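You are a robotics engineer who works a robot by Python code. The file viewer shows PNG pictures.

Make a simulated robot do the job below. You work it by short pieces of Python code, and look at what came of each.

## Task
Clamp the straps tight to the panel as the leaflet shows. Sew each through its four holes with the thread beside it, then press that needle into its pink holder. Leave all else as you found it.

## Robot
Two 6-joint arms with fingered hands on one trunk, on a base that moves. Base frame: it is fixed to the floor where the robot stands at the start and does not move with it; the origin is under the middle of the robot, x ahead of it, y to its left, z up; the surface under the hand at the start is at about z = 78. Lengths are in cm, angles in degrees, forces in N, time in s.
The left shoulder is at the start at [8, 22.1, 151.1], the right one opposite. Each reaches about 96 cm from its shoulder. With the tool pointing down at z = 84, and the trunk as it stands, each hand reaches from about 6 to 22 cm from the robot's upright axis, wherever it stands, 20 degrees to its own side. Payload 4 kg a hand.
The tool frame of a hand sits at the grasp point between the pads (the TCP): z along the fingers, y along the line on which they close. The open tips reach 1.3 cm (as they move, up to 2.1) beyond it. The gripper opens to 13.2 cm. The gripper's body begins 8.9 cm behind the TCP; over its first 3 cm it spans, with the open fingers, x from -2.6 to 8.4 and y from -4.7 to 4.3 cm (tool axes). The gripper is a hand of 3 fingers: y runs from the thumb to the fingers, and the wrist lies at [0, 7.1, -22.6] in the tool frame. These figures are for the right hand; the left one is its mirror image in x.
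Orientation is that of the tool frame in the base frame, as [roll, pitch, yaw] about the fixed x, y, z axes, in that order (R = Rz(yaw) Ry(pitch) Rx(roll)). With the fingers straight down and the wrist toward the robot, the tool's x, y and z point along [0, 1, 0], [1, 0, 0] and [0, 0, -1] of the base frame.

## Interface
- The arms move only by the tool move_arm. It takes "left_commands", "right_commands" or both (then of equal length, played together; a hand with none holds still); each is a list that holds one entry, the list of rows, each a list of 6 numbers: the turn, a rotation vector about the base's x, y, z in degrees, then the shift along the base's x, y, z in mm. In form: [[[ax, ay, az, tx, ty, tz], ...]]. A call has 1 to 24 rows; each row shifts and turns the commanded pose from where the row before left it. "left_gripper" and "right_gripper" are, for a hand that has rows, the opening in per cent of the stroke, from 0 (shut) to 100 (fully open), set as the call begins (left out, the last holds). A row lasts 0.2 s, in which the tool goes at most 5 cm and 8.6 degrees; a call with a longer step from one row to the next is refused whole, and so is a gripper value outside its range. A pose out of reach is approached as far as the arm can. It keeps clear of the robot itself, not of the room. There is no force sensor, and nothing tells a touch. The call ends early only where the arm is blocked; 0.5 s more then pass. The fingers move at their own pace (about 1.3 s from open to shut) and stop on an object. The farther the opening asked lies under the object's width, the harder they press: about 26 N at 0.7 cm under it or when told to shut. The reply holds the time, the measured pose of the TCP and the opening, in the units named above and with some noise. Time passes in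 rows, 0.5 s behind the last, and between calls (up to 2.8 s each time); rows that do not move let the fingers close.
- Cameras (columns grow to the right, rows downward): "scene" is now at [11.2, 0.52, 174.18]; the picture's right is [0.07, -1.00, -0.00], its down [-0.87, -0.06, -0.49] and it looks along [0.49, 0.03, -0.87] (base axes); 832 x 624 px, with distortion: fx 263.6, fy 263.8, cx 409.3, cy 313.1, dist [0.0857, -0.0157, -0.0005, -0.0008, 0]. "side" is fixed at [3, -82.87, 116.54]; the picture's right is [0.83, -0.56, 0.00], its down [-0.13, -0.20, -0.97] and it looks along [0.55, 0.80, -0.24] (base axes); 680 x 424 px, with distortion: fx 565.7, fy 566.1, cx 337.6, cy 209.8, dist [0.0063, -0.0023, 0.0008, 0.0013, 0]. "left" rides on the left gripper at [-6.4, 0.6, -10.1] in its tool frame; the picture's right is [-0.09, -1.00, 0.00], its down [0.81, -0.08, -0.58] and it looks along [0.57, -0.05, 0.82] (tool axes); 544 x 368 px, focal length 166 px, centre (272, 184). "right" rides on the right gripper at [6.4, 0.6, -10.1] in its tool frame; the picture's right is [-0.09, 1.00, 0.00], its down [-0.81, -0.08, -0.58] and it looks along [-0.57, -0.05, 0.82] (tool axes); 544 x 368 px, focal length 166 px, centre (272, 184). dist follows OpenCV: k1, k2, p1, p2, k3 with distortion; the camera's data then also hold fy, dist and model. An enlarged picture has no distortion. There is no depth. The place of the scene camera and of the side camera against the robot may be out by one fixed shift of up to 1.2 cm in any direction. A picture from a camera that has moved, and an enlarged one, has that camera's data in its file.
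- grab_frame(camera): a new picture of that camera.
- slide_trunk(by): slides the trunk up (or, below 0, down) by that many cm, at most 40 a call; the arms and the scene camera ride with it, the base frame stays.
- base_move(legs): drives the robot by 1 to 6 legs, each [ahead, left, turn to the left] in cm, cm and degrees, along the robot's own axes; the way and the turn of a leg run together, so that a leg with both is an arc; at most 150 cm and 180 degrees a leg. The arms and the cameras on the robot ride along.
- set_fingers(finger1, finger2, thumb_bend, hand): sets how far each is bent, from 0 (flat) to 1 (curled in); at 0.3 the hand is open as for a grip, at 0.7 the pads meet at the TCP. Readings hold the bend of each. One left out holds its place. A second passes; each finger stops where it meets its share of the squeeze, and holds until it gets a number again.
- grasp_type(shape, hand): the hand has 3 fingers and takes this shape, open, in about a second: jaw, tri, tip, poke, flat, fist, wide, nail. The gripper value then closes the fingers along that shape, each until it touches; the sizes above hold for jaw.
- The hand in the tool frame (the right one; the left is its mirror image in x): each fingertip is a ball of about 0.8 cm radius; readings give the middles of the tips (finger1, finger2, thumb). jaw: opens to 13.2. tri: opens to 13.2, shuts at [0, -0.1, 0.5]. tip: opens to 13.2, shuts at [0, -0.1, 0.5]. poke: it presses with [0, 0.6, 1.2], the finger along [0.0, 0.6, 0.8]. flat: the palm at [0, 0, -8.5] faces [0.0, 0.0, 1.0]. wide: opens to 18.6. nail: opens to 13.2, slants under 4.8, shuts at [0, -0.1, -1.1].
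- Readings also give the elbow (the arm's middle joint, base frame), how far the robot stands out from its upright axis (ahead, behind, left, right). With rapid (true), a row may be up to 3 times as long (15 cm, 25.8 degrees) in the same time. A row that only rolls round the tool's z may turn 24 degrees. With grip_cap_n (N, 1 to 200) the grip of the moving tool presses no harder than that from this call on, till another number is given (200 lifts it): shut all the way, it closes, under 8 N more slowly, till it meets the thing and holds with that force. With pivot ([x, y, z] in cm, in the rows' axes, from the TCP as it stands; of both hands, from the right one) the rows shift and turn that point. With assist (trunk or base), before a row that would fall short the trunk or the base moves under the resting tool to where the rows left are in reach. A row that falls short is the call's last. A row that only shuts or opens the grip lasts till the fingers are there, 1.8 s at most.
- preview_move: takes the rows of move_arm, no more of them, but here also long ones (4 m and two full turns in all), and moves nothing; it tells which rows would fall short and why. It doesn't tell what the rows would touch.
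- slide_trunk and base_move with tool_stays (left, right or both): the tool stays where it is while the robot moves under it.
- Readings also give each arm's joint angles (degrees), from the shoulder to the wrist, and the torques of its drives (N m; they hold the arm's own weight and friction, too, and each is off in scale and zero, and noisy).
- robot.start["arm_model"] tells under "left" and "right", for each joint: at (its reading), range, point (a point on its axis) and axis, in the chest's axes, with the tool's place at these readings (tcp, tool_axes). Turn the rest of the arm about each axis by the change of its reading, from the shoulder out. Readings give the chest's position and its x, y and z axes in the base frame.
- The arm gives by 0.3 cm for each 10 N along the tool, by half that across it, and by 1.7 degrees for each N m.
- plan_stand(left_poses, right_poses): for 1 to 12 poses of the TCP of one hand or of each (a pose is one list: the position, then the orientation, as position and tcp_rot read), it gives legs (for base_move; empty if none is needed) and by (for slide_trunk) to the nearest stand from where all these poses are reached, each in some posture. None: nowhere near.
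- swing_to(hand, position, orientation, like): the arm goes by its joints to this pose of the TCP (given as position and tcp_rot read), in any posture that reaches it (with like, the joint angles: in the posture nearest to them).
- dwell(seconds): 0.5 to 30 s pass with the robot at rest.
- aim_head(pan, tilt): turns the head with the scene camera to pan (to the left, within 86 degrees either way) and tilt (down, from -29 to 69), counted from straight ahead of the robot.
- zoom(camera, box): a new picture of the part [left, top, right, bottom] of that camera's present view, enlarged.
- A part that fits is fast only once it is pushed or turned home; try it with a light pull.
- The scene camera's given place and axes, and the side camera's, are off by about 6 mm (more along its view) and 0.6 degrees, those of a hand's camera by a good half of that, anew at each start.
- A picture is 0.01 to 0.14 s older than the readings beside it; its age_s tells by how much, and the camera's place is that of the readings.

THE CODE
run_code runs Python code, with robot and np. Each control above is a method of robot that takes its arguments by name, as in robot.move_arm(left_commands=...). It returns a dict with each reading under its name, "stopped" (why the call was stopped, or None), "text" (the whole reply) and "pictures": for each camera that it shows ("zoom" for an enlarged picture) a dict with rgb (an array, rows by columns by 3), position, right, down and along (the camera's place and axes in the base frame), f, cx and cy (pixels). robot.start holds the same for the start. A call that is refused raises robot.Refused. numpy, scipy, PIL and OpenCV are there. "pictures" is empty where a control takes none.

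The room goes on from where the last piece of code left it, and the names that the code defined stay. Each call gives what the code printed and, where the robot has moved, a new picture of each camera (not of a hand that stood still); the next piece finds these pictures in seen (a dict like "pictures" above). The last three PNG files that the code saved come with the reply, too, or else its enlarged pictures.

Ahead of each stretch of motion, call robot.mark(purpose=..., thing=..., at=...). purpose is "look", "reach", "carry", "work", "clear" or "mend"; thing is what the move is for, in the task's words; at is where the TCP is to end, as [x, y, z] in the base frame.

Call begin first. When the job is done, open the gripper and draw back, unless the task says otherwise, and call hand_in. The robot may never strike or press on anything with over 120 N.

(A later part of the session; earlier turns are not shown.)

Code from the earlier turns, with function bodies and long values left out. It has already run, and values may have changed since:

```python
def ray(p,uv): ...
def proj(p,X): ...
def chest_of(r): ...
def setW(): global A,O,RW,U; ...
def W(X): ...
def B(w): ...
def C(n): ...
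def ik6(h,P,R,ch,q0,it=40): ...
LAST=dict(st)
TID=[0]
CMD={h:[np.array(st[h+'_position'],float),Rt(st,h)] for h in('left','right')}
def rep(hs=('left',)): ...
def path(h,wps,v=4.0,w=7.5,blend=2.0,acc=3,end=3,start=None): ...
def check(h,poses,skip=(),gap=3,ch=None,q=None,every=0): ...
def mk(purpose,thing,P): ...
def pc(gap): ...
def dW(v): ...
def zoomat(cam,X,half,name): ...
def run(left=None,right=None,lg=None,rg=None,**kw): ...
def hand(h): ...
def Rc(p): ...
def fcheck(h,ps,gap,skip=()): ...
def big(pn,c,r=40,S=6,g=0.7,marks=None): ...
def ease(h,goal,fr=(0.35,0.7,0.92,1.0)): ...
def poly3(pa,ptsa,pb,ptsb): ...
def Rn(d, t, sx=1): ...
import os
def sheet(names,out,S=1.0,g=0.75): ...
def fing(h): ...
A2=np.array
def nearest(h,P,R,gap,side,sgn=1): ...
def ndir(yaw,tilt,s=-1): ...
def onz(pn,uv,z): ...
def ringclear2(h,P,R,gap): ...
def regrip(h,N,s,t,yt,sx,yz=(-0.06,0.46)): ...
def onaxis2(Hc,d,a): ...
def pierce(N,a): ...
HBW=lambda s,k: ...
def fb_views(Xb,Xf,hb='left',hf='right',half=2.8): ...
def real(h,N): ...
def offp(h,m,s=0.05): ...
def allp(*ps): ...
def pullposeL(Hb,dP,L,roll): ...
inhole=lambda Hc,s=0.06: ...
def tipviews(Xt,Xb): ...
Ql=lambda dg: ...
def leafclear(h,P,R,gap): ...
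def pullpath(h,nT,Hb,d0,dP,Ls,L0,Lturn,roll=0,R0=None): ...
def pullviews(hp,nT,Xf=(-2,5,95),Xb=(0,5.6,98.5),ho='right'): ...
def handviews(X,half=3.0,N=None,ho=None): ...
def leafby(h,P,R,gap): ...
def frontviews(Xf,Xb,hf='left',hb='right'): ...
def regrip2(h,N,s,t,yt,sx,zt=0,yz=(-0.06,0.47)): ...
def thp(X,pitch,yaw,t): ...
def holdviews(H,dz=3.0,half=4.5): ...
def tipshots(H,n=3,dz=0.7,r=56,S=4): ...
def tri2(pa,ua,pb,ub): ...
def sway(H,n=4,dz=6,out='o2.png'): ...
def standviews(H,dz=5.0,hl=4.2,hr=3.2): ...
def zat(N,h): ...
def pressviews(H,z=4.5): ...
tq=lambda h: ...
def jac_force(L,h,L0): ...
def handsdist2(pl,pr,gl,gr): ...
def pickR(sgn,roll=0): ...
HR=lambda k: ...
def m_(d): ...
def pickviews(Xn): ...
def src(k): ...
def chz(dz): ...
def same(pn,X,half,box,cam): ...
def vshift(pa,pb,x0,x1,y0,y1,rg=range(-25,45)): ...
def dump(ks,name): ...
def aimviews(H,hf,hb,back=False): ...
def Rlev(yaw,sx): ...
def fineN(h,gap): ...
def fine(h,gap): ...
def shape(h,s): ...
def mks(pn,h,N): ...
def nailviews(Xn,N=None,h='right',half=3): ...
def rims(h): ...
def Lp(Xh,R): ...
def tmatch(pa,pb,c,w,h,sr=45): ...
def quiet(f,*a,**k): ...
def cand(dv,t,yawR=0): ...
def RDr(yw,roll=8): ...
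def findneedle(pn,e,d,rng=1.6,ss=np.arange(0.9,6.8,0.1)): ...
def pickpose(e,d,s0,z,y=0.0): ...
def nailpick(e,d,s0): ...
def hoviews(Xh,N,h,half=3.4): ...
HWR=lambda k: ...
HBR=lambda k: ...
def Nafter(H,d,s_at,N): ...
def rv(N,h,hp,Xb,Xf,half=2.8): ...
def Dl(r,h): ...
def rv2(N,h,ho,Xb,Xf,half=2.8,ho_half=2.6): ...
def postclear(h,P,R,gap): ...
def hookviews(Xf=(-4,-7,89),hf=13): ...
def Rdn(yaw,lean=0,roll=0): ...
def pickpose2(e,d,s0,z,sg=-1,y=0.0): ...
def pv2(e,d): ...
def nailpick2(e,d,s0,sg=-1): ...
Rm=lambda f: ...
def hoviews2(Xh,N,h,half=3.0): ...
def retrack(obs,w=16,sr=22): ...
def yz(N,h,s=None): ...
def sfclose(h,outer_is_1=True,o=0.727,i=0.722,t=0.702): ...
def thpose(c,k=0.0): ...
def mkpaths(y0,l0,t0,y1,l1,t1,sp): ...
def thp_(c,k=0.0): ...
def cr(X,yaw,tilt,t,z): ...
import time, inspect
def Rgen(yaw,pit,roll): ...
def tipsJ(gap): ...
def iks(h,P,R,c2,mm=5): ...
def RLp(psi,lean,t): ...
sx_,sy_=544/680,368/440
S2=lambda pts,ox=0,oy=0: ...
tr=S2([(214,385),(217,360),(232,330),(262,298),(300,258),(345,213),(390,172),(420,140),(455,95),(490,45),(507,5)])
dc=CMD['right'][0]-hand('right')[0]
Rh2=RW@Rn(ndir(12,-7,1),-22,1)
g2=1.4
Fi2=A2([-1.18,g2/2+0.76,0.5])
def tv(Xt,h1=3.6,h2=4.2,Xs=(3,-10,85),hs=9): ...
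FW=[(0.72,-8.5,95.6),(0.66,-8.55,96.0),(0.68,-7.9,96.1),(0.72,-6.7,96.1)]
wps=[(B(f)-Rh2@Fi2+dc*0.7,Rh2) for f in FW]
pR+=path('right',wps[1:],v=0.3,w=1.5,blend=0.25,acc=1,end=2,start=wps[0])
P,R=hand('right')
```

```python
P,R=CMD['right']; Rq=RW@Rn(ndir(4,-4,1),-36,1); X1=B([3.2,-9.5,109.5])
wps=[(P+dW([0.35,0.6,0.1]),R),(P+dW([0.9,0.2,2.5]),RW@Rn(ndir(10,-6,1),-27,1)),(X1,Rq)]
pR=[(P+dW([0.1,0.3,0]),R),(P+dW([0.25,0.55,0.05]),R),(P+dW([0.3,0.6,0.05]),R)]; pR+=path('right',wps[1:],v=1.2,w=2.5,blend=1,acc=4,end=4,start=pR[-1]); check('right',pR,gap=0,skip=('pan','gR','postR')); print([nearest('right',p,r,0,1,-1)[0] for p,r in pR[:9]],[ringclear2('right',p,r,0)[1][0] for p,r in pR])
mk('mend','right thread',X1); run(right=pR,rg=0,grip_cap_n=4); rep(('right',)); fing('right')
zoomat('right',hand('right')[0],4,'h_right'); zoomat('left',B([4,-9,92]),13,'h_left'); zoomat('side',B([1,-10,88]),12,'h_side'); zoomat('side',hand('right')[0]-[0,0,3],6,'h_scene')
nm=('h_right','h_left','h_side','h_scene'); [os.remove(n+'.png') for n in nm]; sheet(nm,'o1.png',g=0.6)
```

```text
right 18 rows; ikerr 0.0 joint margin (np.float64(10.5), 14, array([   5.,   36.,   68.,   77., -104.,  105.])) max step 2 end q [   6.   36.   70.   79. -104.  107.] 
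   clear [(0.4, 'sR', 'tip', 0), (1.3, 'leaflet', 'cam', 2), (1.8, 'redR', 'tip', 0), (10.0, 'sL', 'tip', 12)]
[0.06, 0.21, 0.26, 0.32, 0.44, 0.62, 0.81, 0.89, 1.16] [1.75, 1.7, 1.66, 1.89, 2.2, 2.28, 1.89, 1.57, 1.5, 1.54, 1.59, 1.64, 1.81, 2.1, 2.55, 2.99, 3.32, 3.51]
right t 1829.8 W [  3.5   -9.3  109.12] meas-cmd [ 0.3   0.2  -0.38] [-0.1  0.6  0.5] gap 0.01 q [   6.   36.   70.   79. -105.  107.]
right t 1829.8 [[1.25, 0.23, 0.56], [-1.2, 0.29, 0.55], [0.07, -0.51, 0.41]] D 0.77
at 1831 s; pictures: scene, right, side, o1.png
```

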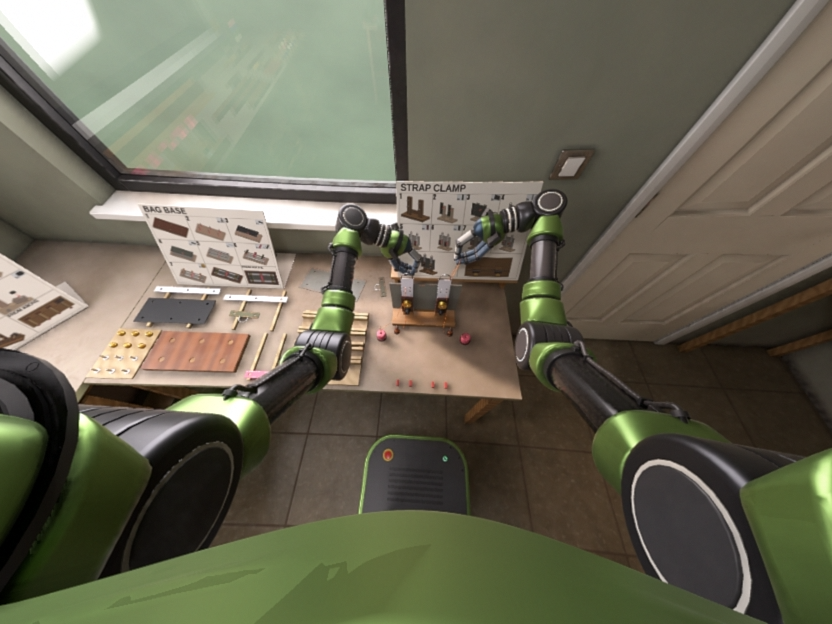

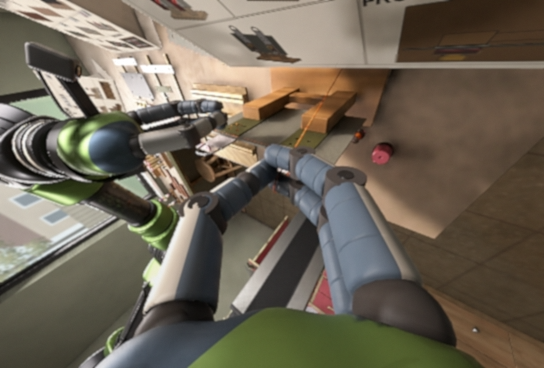

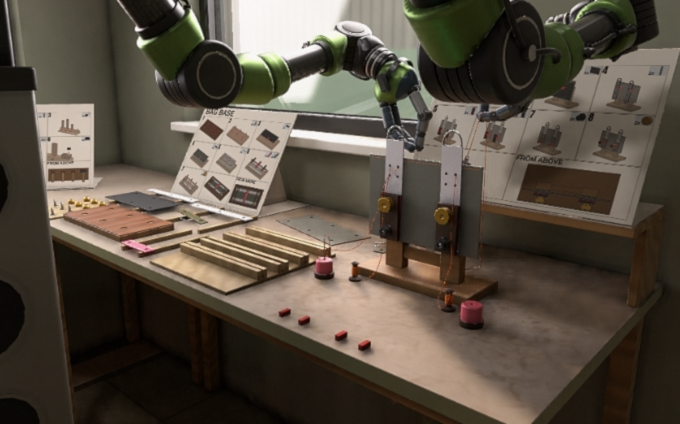

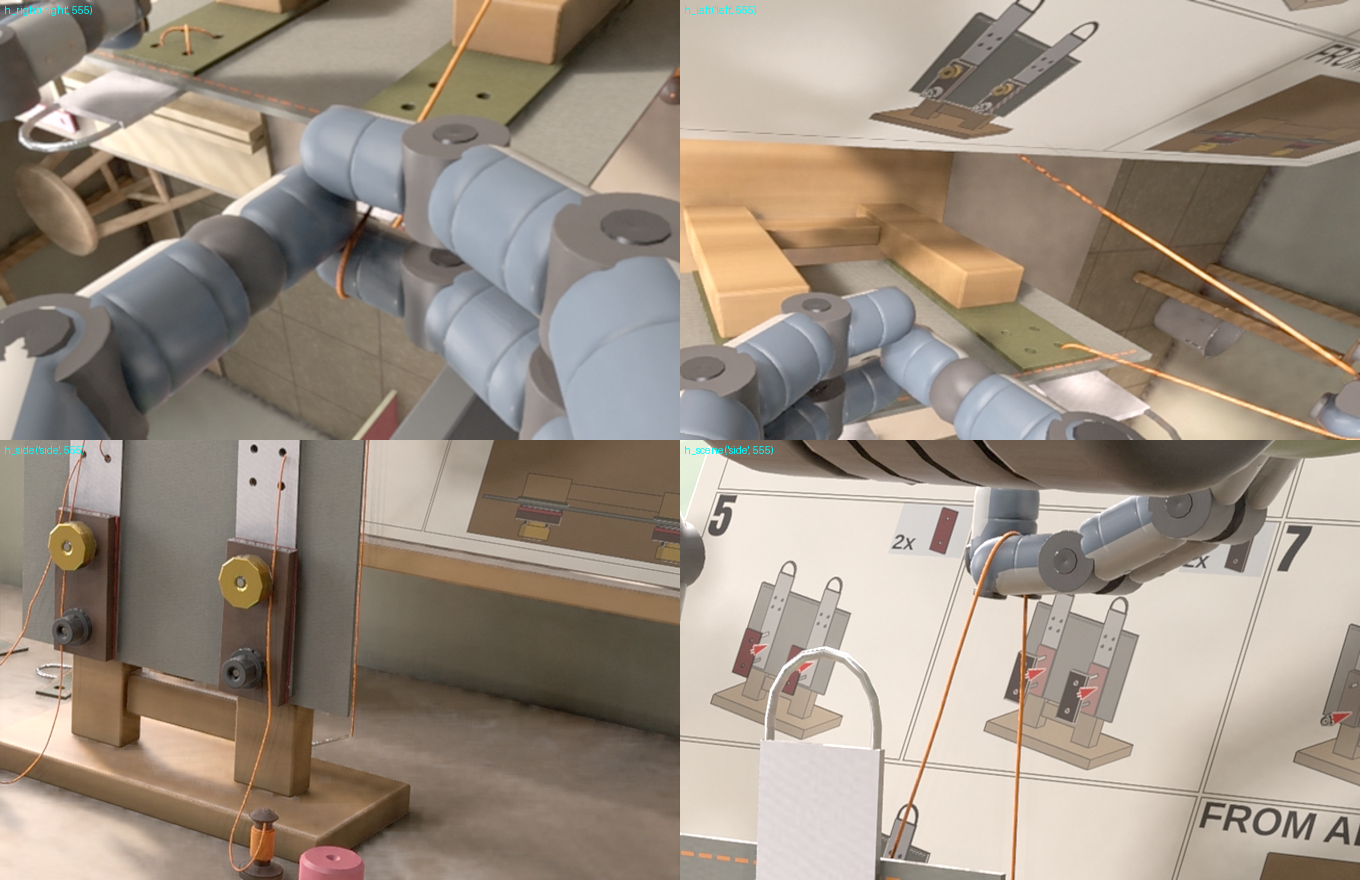

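```python
wps=[(B([3.2,-17.5,111]),Rdn(-35,0,35)),(B([-0.5,-25,111]),Rdn(-62,4,33)),(B([-7.3,-22.5,110.5]),Rdn(-70,4,32))]
pR=path('right',wps,v=1.5,w=5,blend=4,acc=5,end=7); check('right',pR,gap=0,every=5)
mk('mend','right needle',wps[-1][0]); run(right=pR); rep(('right',)); fing('right')
Xr=hand('right')[0]
zoomat('right',Xr,4,'h_right'); zoomat('scene',B([-4,-16,90]),16,'h_left'); zoomat('side',B([-5,-17,90]),14,'h_side'); zoomat('side',B([-4,-16,104]),9,'h_scene')
nm=('h_right','h_left','h_side','h_scene'); [os.remove(n+'.png') for n in nm]; sheet(nm,'o1.png',g=0.6)
```

```text
0 [  3.2  -9.7 109.5] [   6.   36.   71.   79. -104.  108.] [(3.0, 'sR', 'tip'), (6.9, 'leaflet', 'cam')]
   5 [  3.2 -13.4 110.2] [ 11.  27.  87.  75. -93. 117.] [(5.7, 'sR', 'tip'), (8.5, 'pan', 'tip')]
   10 [  2.4 -18.8 110.9] [ 15.  17. 104.  64. -79. 128.] [(10.2, 'sR', 'tip'), (11.5, 'leaflet', 'tip')]
   15 [ -1.9 -24.  110.9] [ 18.   7. 119.  50. -70. 143.] [(14.8, 'sR', 'tip'), (15.2, 'pan', 'tip')]
   20 [ -6.7 -22.7 110.5] [ 16.  -3. 130.  42. -67. 150.] [(14.7, 'sR', 'tip'), (15.3, 'pan', 'tip')]
right 23 rows; ikerr 0.0 joint margin (np.float64(11.1), 0, array([   6.,   36.,   71.,   79., -104.,  108.])) max step 4 end q [ 15.  -4. 131.  41. -66. 151.] 
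   clear [(3.0, 'sR', 'tip', 0), (6.9, 'leaflet', 'cam', 0), (7.3, 'pan', 'tip', 0), (17.2, 'gR', 'tip', 18)]
right t 1836.2 W [ -7.06 -22.5  110.21] meas-cmd [ 0.24 -0.   -0.29] [0.2 0.1 0.3] gap 0.01 q [ 16.  -4. 131.  42. -66. 150.]
right t 1836.2 [[1.25, 0.23, 0.56], [-1.2, 0.29, 0.55], [0.07, -0.51, 0.41]] D 0.77
at 1838 s; pictures: scene, right, side, o1.png
```

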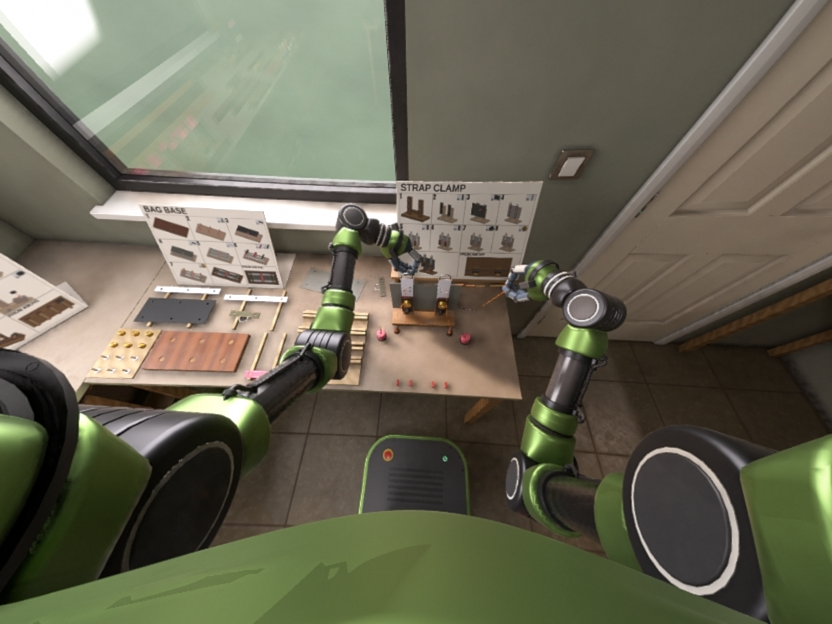

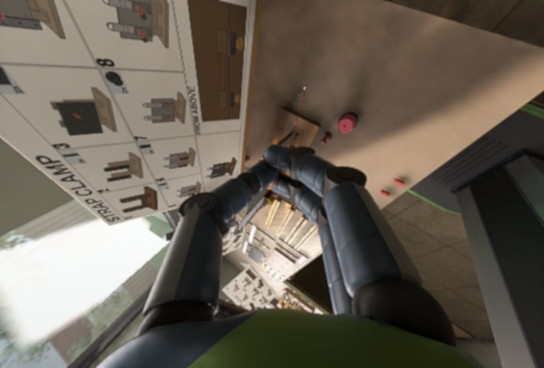

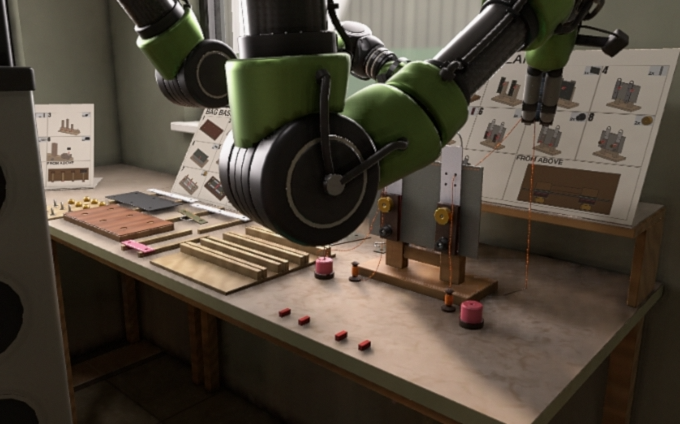

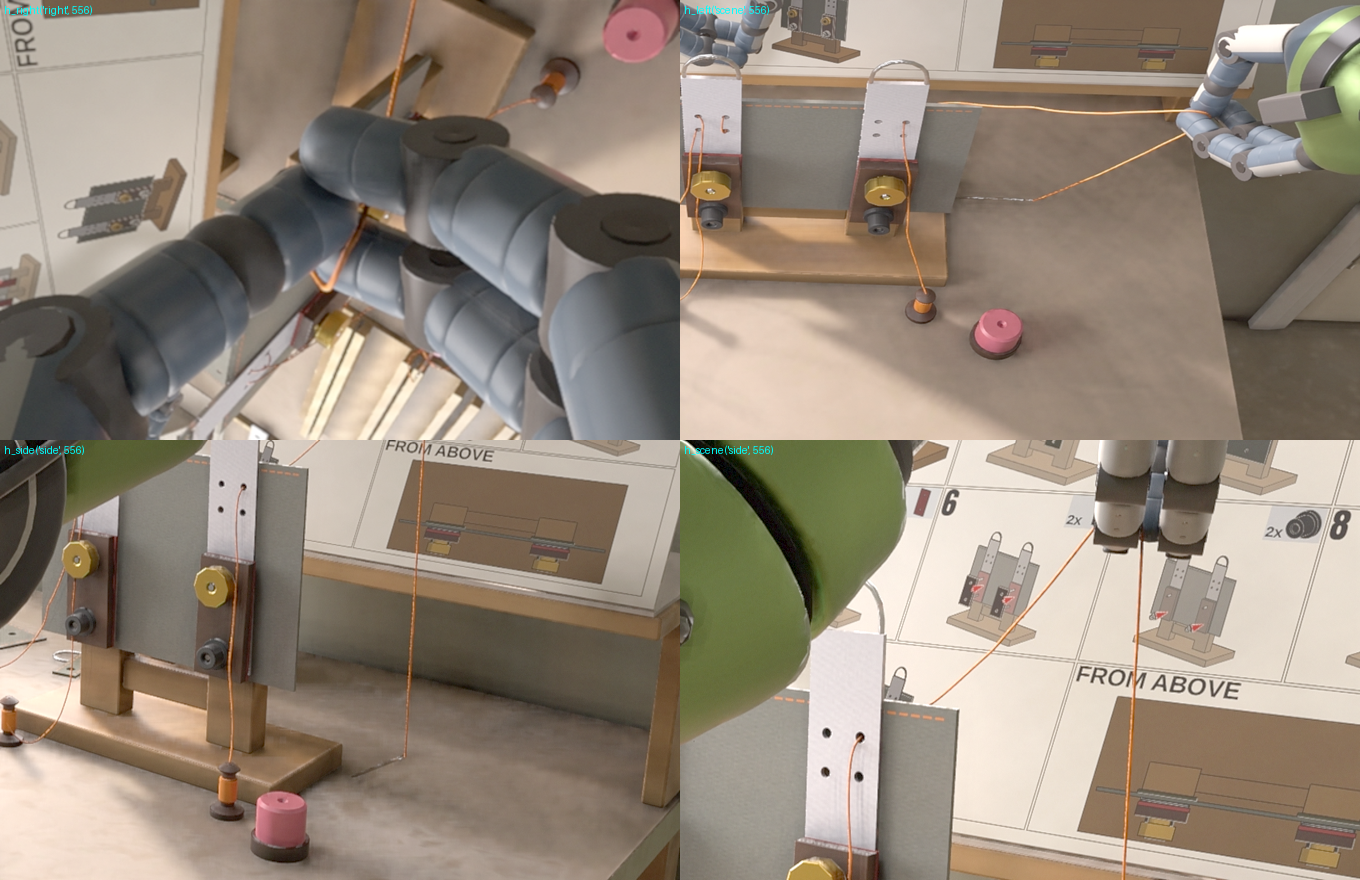

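```python
R0=CMD['right'][1]
p1=path('right',[(B([-8.6,-21.3,114.3]),R0)],v=0.45,acc=3,end=4)
p2=path('right',[(B([-8.4,-21.6,112.4]),R0),(B([-4.6,-27.3,109.3]),Rdn(-66,4,30)),(B([-2.2,-30,102]),Rdn(-62,4,27))],v=1.0,w=4,blend=1.2,acc=4,end=3,start=p1[-1])
check('right',p1+p2,gap=0)
mk('mend','right needle',p2[-1][0]); run(right=p1+[p1[-1]]*2); zoomat('side',B([-6,-21,86]),10,'h_right'); run(right=p2); rep(('right',))
zoomat('scene',B([-4,-21,80]),12,'h_left'); zoomat('side',B([-5,-17,90]),14,'h_side'); zoomat('right',B([-5,-23,78]),12,'h_scene')
nm=('h_right','h_left','h_side','h_scene'); [os.remove(n+'.png') for n in nm]; sheet(nm,'o1.png',g=0.6)
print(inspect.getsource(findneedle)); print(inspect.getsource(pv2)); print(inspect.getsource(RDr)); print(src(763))
```

```text
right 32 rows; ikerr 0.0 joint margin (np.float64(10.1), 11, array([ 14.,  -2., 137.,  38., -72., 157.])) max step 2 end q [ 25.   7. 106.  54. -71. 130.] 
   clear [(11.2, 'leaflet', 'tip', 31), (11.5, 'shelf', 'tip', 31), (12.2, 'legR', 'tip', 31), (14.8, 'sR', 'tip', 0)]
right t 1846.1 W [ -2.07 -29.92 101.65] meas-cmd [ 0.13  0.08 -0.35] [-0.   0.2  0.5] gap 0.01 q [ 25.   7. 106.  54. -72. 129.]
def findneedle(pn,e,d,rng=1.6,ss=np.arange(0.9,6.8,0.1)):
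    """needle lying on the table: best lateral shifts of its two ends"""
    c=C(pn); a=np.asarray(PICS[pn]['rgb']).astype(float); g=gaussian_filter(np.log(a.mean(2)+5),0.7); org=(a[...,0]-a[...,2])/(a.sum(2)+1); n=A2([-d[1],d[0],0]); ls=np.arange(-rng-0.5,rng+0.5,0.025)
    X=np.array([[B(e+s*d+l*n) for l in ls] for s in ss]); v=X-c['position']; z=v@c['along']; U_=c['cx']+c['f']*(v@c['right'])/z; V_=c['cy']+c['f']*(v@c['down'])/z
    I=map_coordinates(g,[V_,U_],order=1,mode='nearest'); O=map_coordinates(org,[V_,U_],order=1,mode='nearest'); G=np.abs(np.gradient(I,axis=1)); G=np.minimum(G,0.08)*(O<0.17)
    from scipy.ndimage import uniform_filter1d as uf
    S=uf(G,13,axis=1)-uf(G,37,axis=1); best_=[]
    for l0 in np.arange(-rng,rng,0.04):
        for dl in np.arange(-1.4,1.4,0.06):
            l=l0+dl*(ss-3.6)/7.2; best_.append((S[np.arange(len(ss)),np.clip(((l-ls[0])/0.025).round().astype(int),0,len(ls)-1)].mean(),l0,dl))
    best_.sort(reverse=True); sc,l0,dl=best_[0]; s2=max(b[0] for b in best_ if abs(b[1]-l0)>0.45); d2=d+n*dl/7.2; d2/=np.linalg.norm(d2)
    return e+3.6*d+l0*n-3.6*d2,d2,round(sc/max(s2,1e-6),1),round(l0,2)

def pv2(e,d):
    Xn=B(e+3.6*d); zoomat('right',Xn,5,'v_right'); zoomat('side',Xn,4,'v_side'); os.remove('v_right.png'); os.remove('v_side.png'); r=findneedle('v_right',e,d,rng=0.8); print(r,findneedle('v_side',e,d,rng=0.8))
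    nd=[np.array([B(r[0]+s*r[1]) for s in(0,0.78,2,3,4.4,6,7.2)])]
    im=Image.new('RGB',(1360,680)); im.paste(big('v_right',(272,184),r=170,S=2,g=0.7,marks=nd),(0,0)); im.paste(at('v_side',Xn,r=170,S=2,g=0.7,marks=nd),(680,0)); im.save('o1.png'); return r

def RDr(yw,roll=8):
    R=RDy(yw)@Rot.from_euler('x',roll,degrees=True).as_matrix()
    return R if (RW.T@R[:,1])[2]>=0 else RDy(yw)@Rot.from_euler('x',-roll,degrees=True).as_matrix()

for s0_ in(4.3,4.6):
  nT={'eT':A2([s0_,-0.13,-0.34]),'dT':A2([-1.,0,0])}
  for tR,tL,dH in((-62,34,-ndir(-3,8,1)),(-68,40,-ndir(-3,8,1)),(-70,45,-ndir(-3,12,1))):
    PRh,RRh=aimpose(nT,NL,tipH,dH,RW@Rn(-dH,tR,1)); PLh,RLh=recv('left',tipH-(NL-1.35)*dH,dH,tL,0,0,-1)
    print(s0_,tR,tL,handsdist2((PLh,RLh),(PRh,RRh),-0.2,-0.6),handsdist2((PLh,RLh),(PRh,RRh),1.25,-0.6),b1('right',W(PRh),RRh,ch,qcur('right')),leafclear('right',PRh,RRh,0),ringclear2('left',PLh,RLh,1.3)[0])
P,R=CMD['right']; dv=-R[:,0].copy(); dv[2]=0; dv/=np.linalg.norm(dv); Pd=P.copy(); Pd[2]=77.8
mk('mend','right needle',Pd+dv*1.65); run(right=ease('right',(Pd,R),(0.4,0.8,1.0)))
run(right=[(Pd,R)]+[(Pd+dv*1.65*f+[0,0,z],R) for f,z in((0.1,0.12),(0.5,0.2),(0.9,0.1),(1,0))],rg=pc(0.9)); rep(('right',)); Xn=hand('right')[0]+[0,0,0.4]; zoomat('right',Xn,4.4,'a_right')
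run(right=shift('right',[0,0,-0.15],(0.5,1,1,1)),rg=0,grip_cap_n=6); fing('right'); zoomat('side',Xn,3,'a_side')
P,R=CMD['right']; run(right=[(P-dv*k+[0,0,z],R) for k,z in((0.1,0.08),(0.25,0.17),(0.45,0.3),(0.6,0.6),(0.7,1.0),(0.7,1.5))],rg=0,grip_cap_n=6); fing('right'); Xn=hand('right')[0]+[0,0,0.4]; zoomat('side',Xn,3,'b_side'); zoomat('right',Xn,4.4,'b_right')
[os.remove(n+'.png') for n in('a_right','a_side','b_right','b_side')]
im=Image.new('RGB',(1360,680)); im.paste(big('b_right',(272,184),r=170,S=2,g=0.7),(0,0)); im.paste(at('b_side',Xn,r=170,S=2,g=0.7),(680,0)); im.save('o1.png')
at 1848 s; pictures: scene, right, side, o1.png
```

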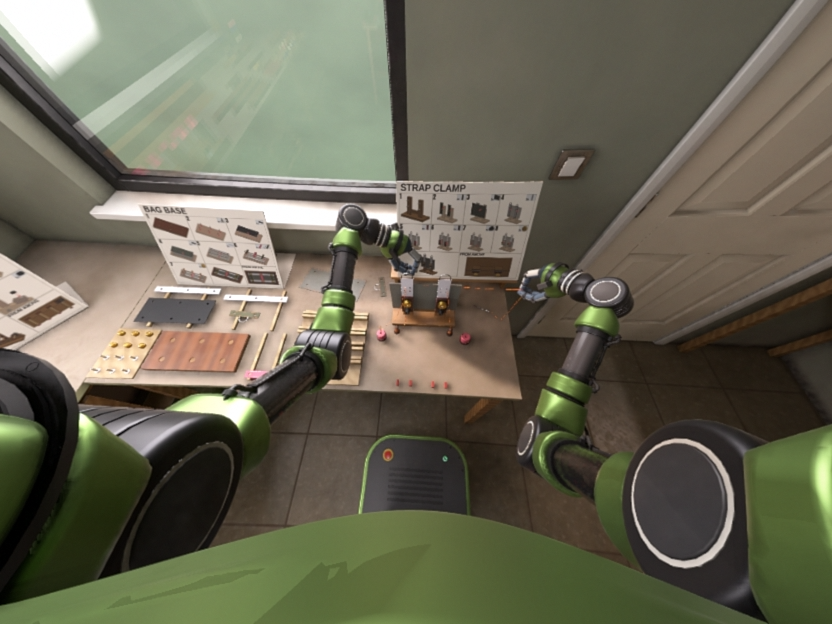

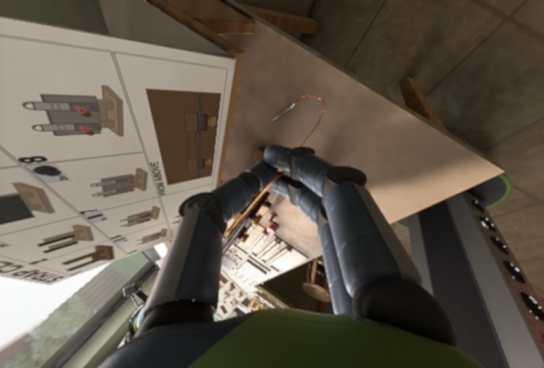

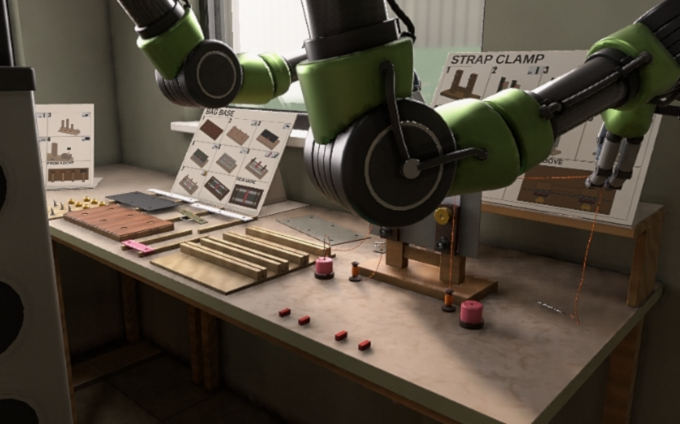

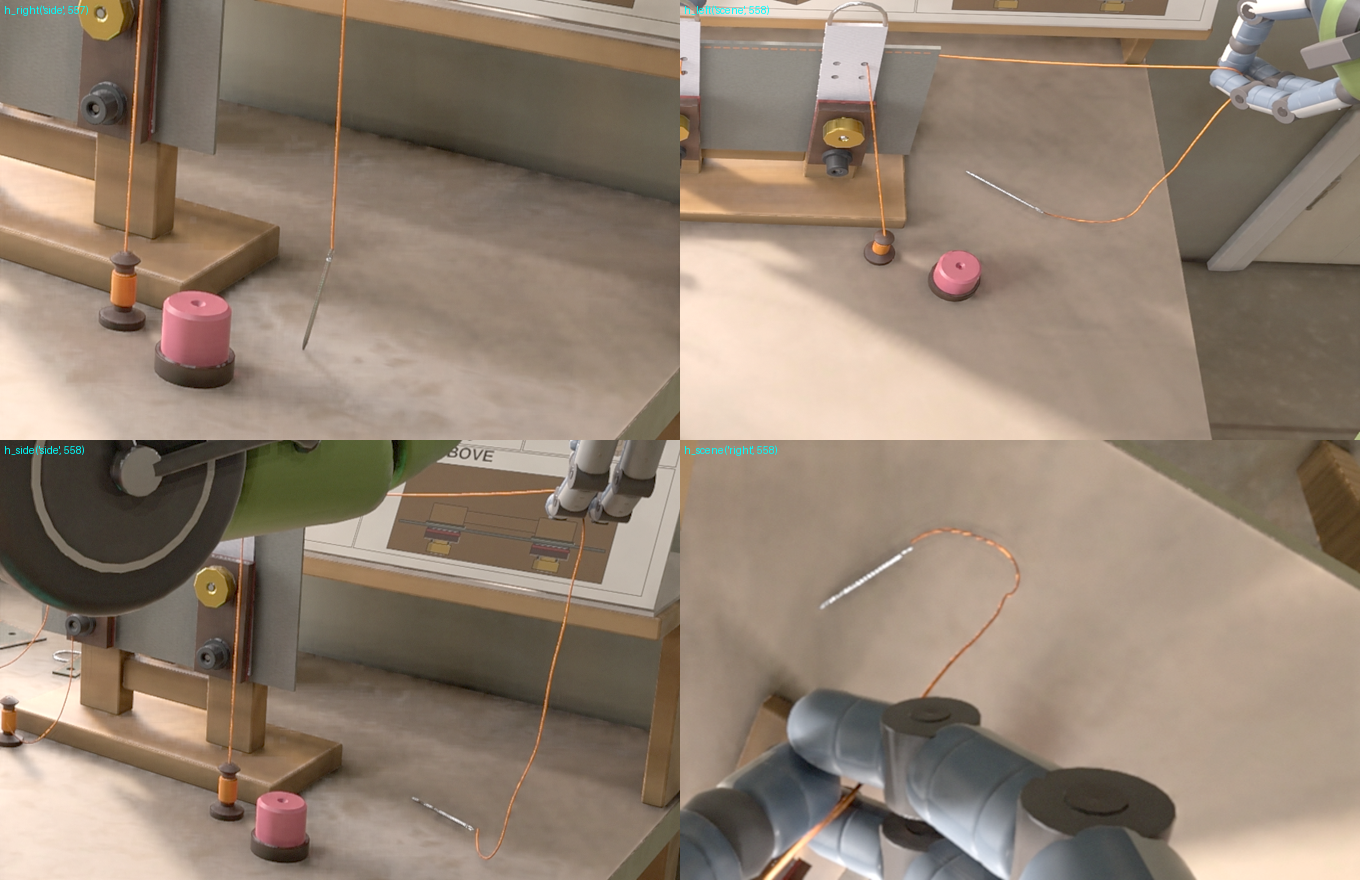

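```python
sx2,sy2=680/680,424/440
f=lambda x,y:(x*sx2,y*sy2)
print('557 tip',onz('h_right',f(305,348),78.1).round(1))
print('558 tip',onz('h_side',f(412,797-440),78.18).round(1),'eye',onz('h_side',f(474,830-440),78.18).round(1))
print('558 R tip',onz('h_scene',((820-680)*0.8,(609-440)*368/440),78.18).round(1),'eye',onz('h_scene',((913-680)*0.8,(548-440)*368/440),78.18).round(1))
ch=chest_of(LAST)
for yw in(-60,-80,-100,-115,-130):
    for ro in (8,):
        R=Rdn(yw,0,ro); q,e=ik6('right',B([-2,-22,77.9]),R,ch,A2([20,20,60,30,-70,140.])); print(yw,q.round(),round(e,2))
Hb=A2([-0.2,-6.7,99.25]); P,R=hand('right'); print(np.linalg.norm(W(P)-Hb))
```

```text
557 tip [ -3.4 -18.6  78.1]
558 tip [  4.4 -18.7  78.2] eye [  2.1 -24.1  78.2]
558 R tip [  6.  -19.3  78.2] eye [  2.8 -25.1  78.2]
-60 [  7.  10.  70.  39. -45. 123.] 0.0
-80 [  3.   7.  73.  17. -34. 157.] 0.0
-100 [ -2.   7.  73. -16. -34. 202.] 0.0
-115 [ -6.   9.  71. -35. -41. 229.] 0.0
-130 [ -8.  12.  67. -45. -52. 248.] 0.0
23.482382757254875
at 1848 s; pictures: none, as the robot has not moved
```

```python
wps=[(B([-3.5,-26,108]),Rdn(-64,4,29)),(B([-7.5,-21.8,114]),Rdn(-62,4,30)),(B([-8.4,-19.6,117.2]),Rdn(-58,4,30))]
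pR=path('right',wps,v=1.3,w=4,blend=2,acc=2,end=9); check('right',pR,gap=0); print(max(np.linalg.norm(W(p)-Hb) for p,r in pR))
mk('mend','right needle',wps[-1][0]); run(right=pR); rep(('right',))
zoomat('scene',B([-5,-18,84]),12,'h_left'); zoomat('side',B([-7,-19,84]),8,'h_side'); zoomat('right',B([-8,-20,80]),12,'h_scene')
nm=('h_left','h_side','h_scene'); [os.remove(n+'.png') for n in nm]; sheet(nm,'o1.png',g=0.6); print(proj(C('h_side'),B([-8.2,-19.6,78.1])),proj(C('h_side'),B([-8.2,-19.6,86])))
```

```text
right 20 rows; ikerr 0.0 joint margin (np.float64(11.9), 19, array([ 15.,   6., 135.,  47., -84., 155.])) max step 2 end q [ 15.   6. 135.  47. -84. 155.] 
   clear [(11.6, 'leaflet', 'tip', 0), (11.9, 'shelf', 'tip', 0), (12.6, 'legR', 'tip', 0), (15.3, 'sR', 'tip', 11)]
23.576524340962564
right t 1852.0 W [ -8.18 -19.44 116.78] meas-cmd [ 0.22  0.16 -0.42] [-0.   0.4  0.1] gap 0.01 q [ 15.   6. 135.  47. -84. 154.]
[328.86 371.63] [344.13 173.72]
at 1853 s; pictures: scene, right, side, o1.png
```

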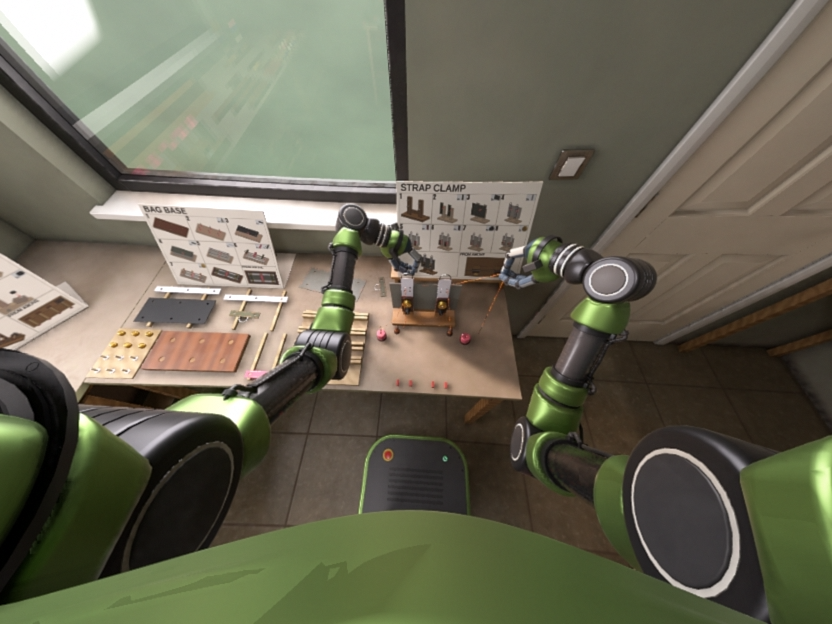

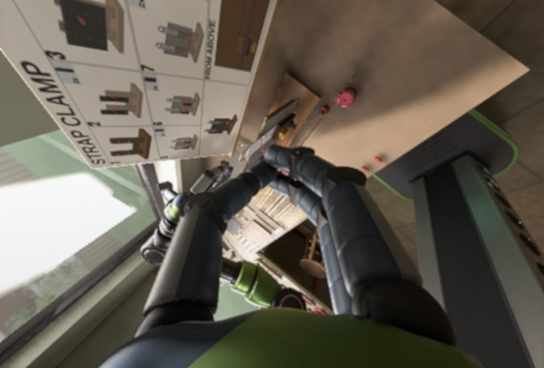

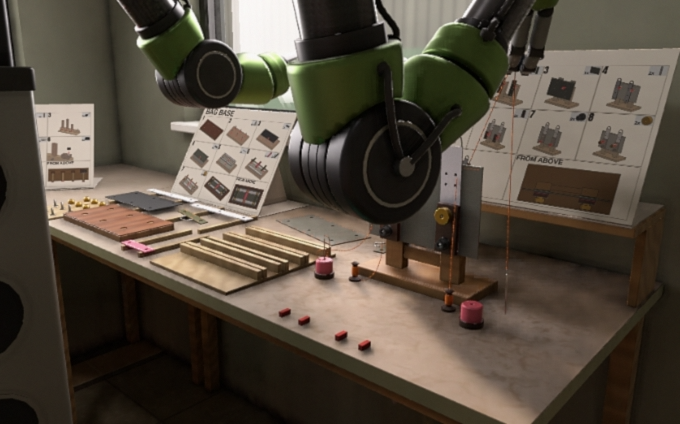

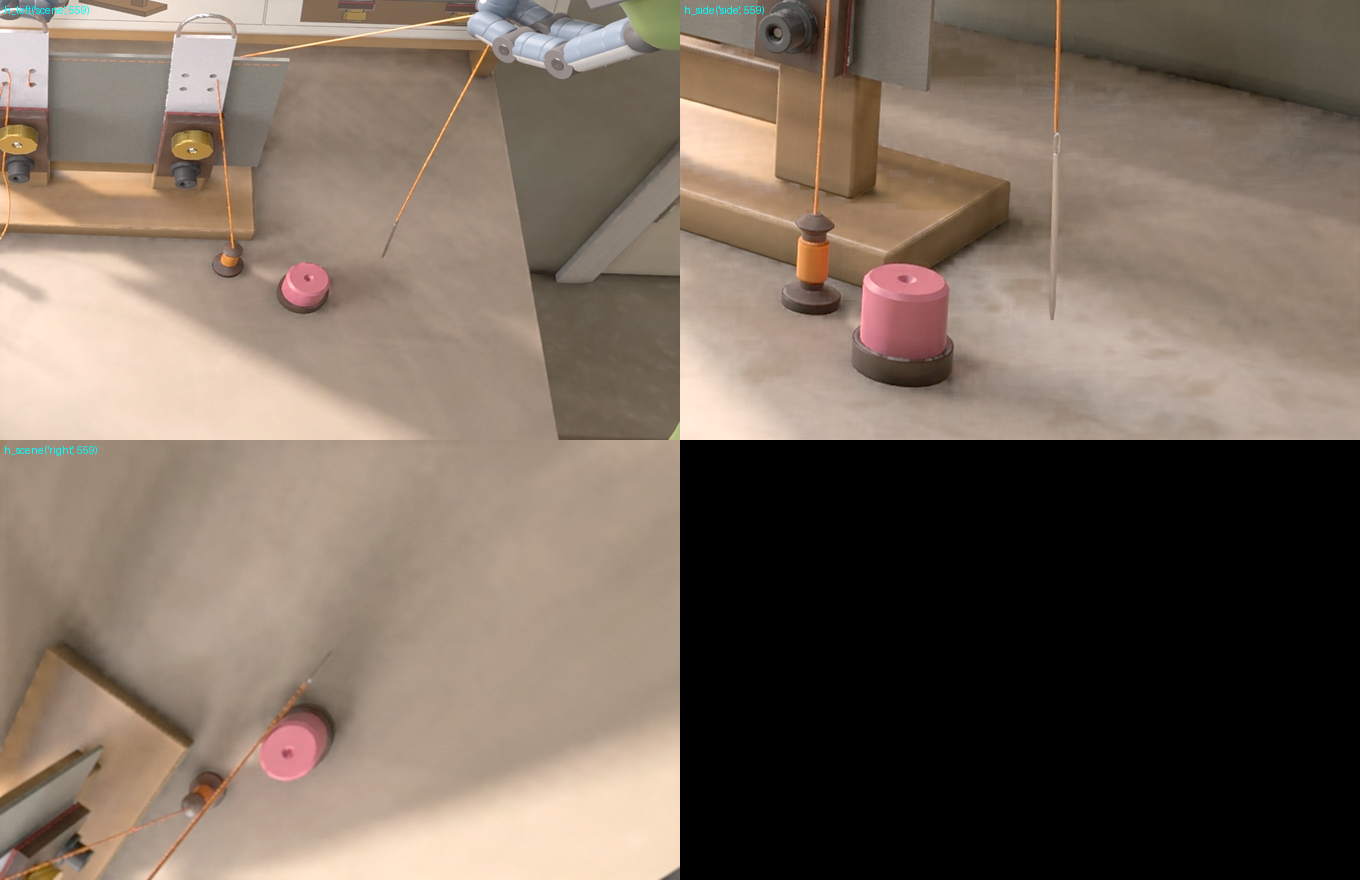

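```python
R0=CMD['right'][1]
p1=ease('right',(B([-9.7,-21,115.0]),R0),(0.12,0.3,0.5,0.7,0.88,1.0))
p2=path('right',[(B([-9.5,-21.2,114.2]),R0),(B([-6.3,-23.9,112.4]),Rdn(-55,4,29)),(B([-2.2,-26.6,108.3]),Rdn(-50,3,27)),(B([2.3,-26.8,101.5]),Rdn(-45,2,22)),(B([3,-18.5,93]),Rdn(-42,0,12))],v=1.1,w=4,blend=1.5,acc=5,end=3,start=p1[-1])
p3=path('right',[(B([1.8,-20,93.5]),Rdn(-42,0,0)),(B([-1,-22.5,93]),Rdn(-42,0,0))],v=0.9,w=4,blend=1,acc=3,end=3,start=p2[-1])
check('right',p1+p2,gap=0); check('right',p2+p3,gap=4); fcheck('right',p2[-8:]+p3,4); print(max(np.linalg.norm(W(p)-Hb) for p,r in p1+p2))
mk('mend','right needle',p2[-1][0]); run(right=p1+p2); mk('clear','right thread',p3[-1][0]); run(right=p3,rg=pc(4)); rep(('right',))
zoomat('scene',B([-3,-20,82]),12,'h_left'); zoomat('side',B([-3,-19,88]),13,'h_side'); zoomat('right',B([-4,-22,78]),10,'h_scene')
nm=('h_left','h_side','h_scene'); [os.remove(n+'.png') for n in nm]; sheet(nm,'o1.png',g=0.6)
```

```text
right 38 rows; ikerr 0.0 joint margin (np.float64(11.9), 1, array([ 16.,   5., 135.,  48., -83., 153.])) max step 2 end q [  6.  17.  84.  43. -70. 122.] 
   clear [(2.3, 'leaflet', 'tip', 37), (2.3, 'shelf', 'tip', 37), (6.5, 'legR', 'tip', 31), (7.0, 'pan', 'finger', 37)]
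right 41 rows; ikerr 0.0 joint margin (np.float64(12.3), 0, array([ 18.,   2., 135.,  50., -82., 150.])) max step 5 end q [  7.  16.  89.  32. -80. 126.] 
   clear [(1.3, 'leaflet', 'tip', 31), (1.4, 'shelf', 'tip', 31), (6.3, 'legR', 'tip', 25), (7.0, 'pan', 'finger', 31)]
  fine right [(1.3, 'leaflet', 'thumb', 7), (1.4, 'shelf', 'thumb', 6), (6.3, 'legR', 'fing', 1), (6.6, 'pan', 'box', 7), (7.7, 'postR', 'thumb', 7)]
23.524241879389024
right t 1864.6 W [ -0.84 -22.36  92.67] meas-cmd [ 0.16  0.14 -0.33] [0.2 0.5 0. ] gap 4.02 q [  7.  16.  88.  32. -80. 126.]
at 1866 s; pictures: scene, right, side, o1.png
```

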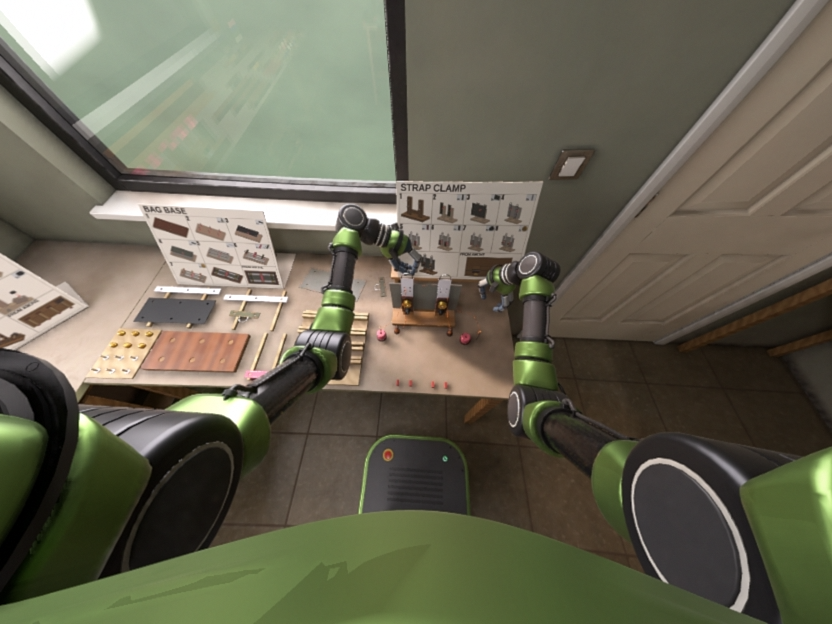

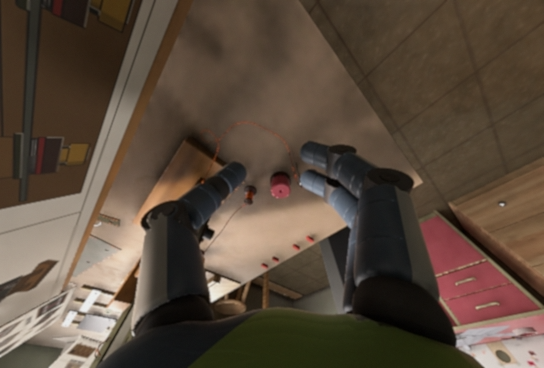

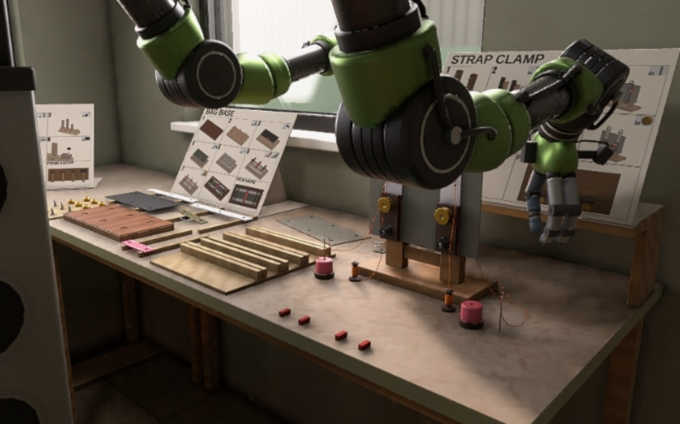

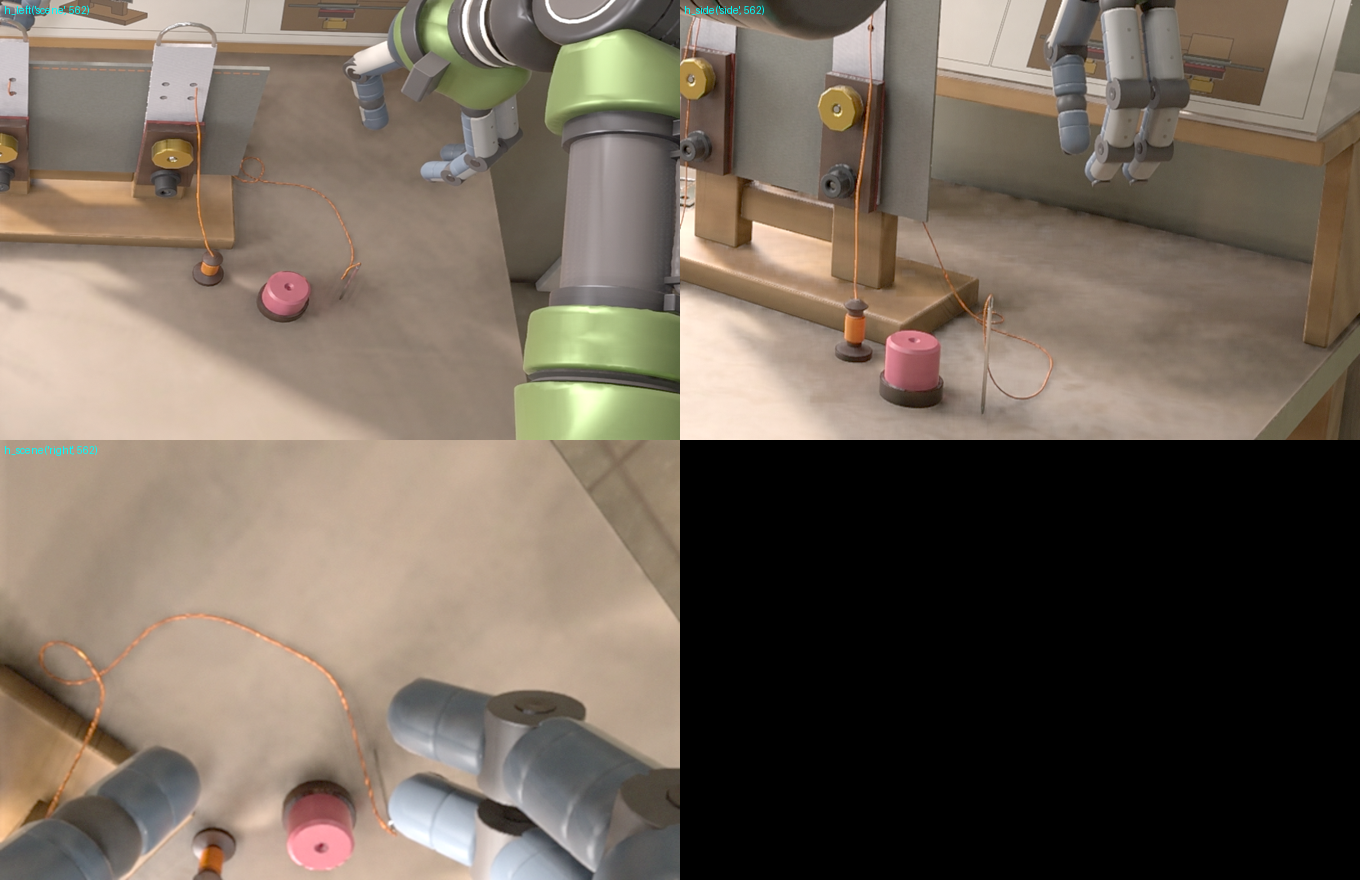

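```python
TID[0]+=1
zoomat('side',B([-10,-20.5,81.5]),4.5,'h_side'); zoomat('scene',B([-10,-20.5,81.5]),6,'h_left'); zoomat('right',B([-10,-20.5,81]),5,'h_scene')
nm=('h_side','h_left','h_scene'); [os.remove(n+'.png') for n in nm]; sheet(nm,'o1.png',g=0.6); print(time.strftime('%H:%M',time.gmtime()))
```

```text
Traceback (most recent call last):
  File "code31", line 12, in zoomat
    base=seen_now(cam);c=proj(cor(base),X);dep=np.linalg.norm(X-base['position'])
  File "code62", line 20, in seen_now
    p=dict(robot.grab_frame(camera=cam)['pictures'][cam]);p['cam']=cam;p['key']=(cam,TID[0]);_SN[(cam,TID[0])]=fuse(p)
                                                                                                               ~~~~^^^
  File "code62", line 6, in fuse
    h=p['cam'];r=rd(p['key'][1] if p.get('key') else p['tid']);t,Re=EX[h]
                 ~~^^^^^^^^^^^^^^^^^^^^^^^^^^^^^^^^^^^^^^^^^^^
  File "code61", line 3, in rd
    def rd(k): return st if k==0 else LOG[k-1]
                                      ~~~^^^^^
IndexError: list index out of range
at 1869 s; pictures: h_side.png, h_left.png
```

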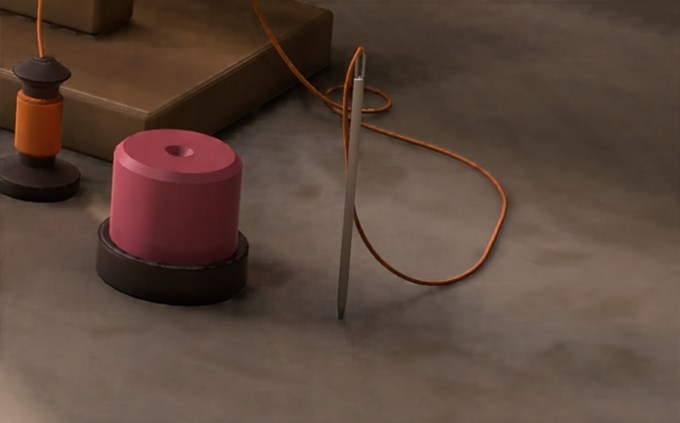

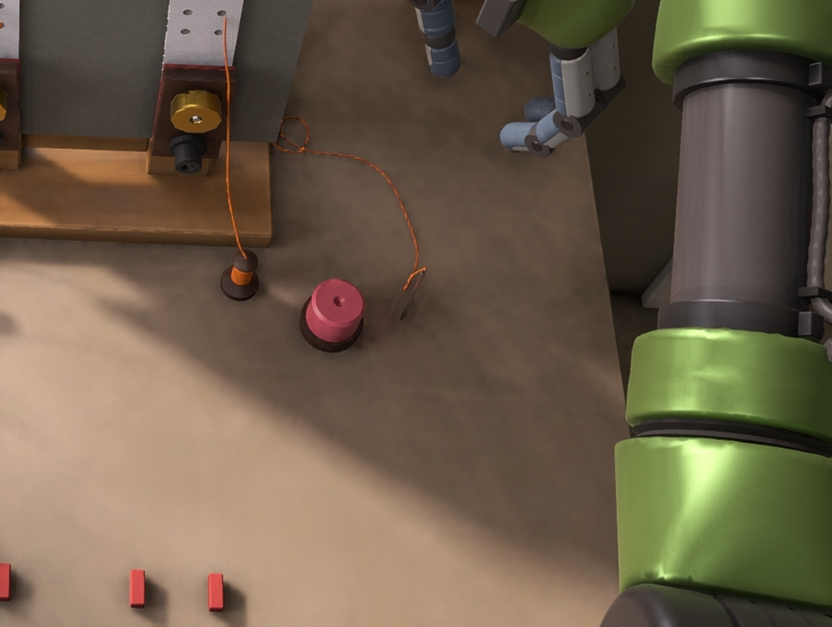

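```python
TID[0]-=1
def tri(obs):
    Aa=np.zeros((3,3)); b=np.zeros(3)
    for pn,uv in obs:
        o,d=ray(C(pn),uv); d=d/np.linalg.norm(d); M=np.eye(3)-np.outer(d,d); Aa+=M; b+=M@o
    return W(np.linalg.solve(Aa,b))
hold=tri([('h_side',(178,151)),('h_left',(339,301))]); off=A2([-9.06,-15.57,81.38])-hold; print(hold,off)
tipS=tri([('h_side',(341,318)),('h_left',(402,319))])+off; eyeS=tri([('h_side',(360,49)),('h_left',(423,269))])+off; print(tipS,eyeS)
zoomat('right',B([-10,-20.5,81]),5,'h_scene'); os.remove('h_scene.png')
big('h_scene',(272,184),r=170,S=2,g=0.7,marks=[np.array([B(tipS+(eyeS-tipS)*f) for f in(0,0.5,1)]),np.array([B([-9.06,-15.57,81.38])])]).save('o1.png')
```

```text
[ -9.33 -15.66  81.44] [ 0.27  0.09 -0.06]
[ -8.53 -20.04  78.03] [ -8.45 -19.87  85.1 ]
at 1871 s; pictures: o1.png
```

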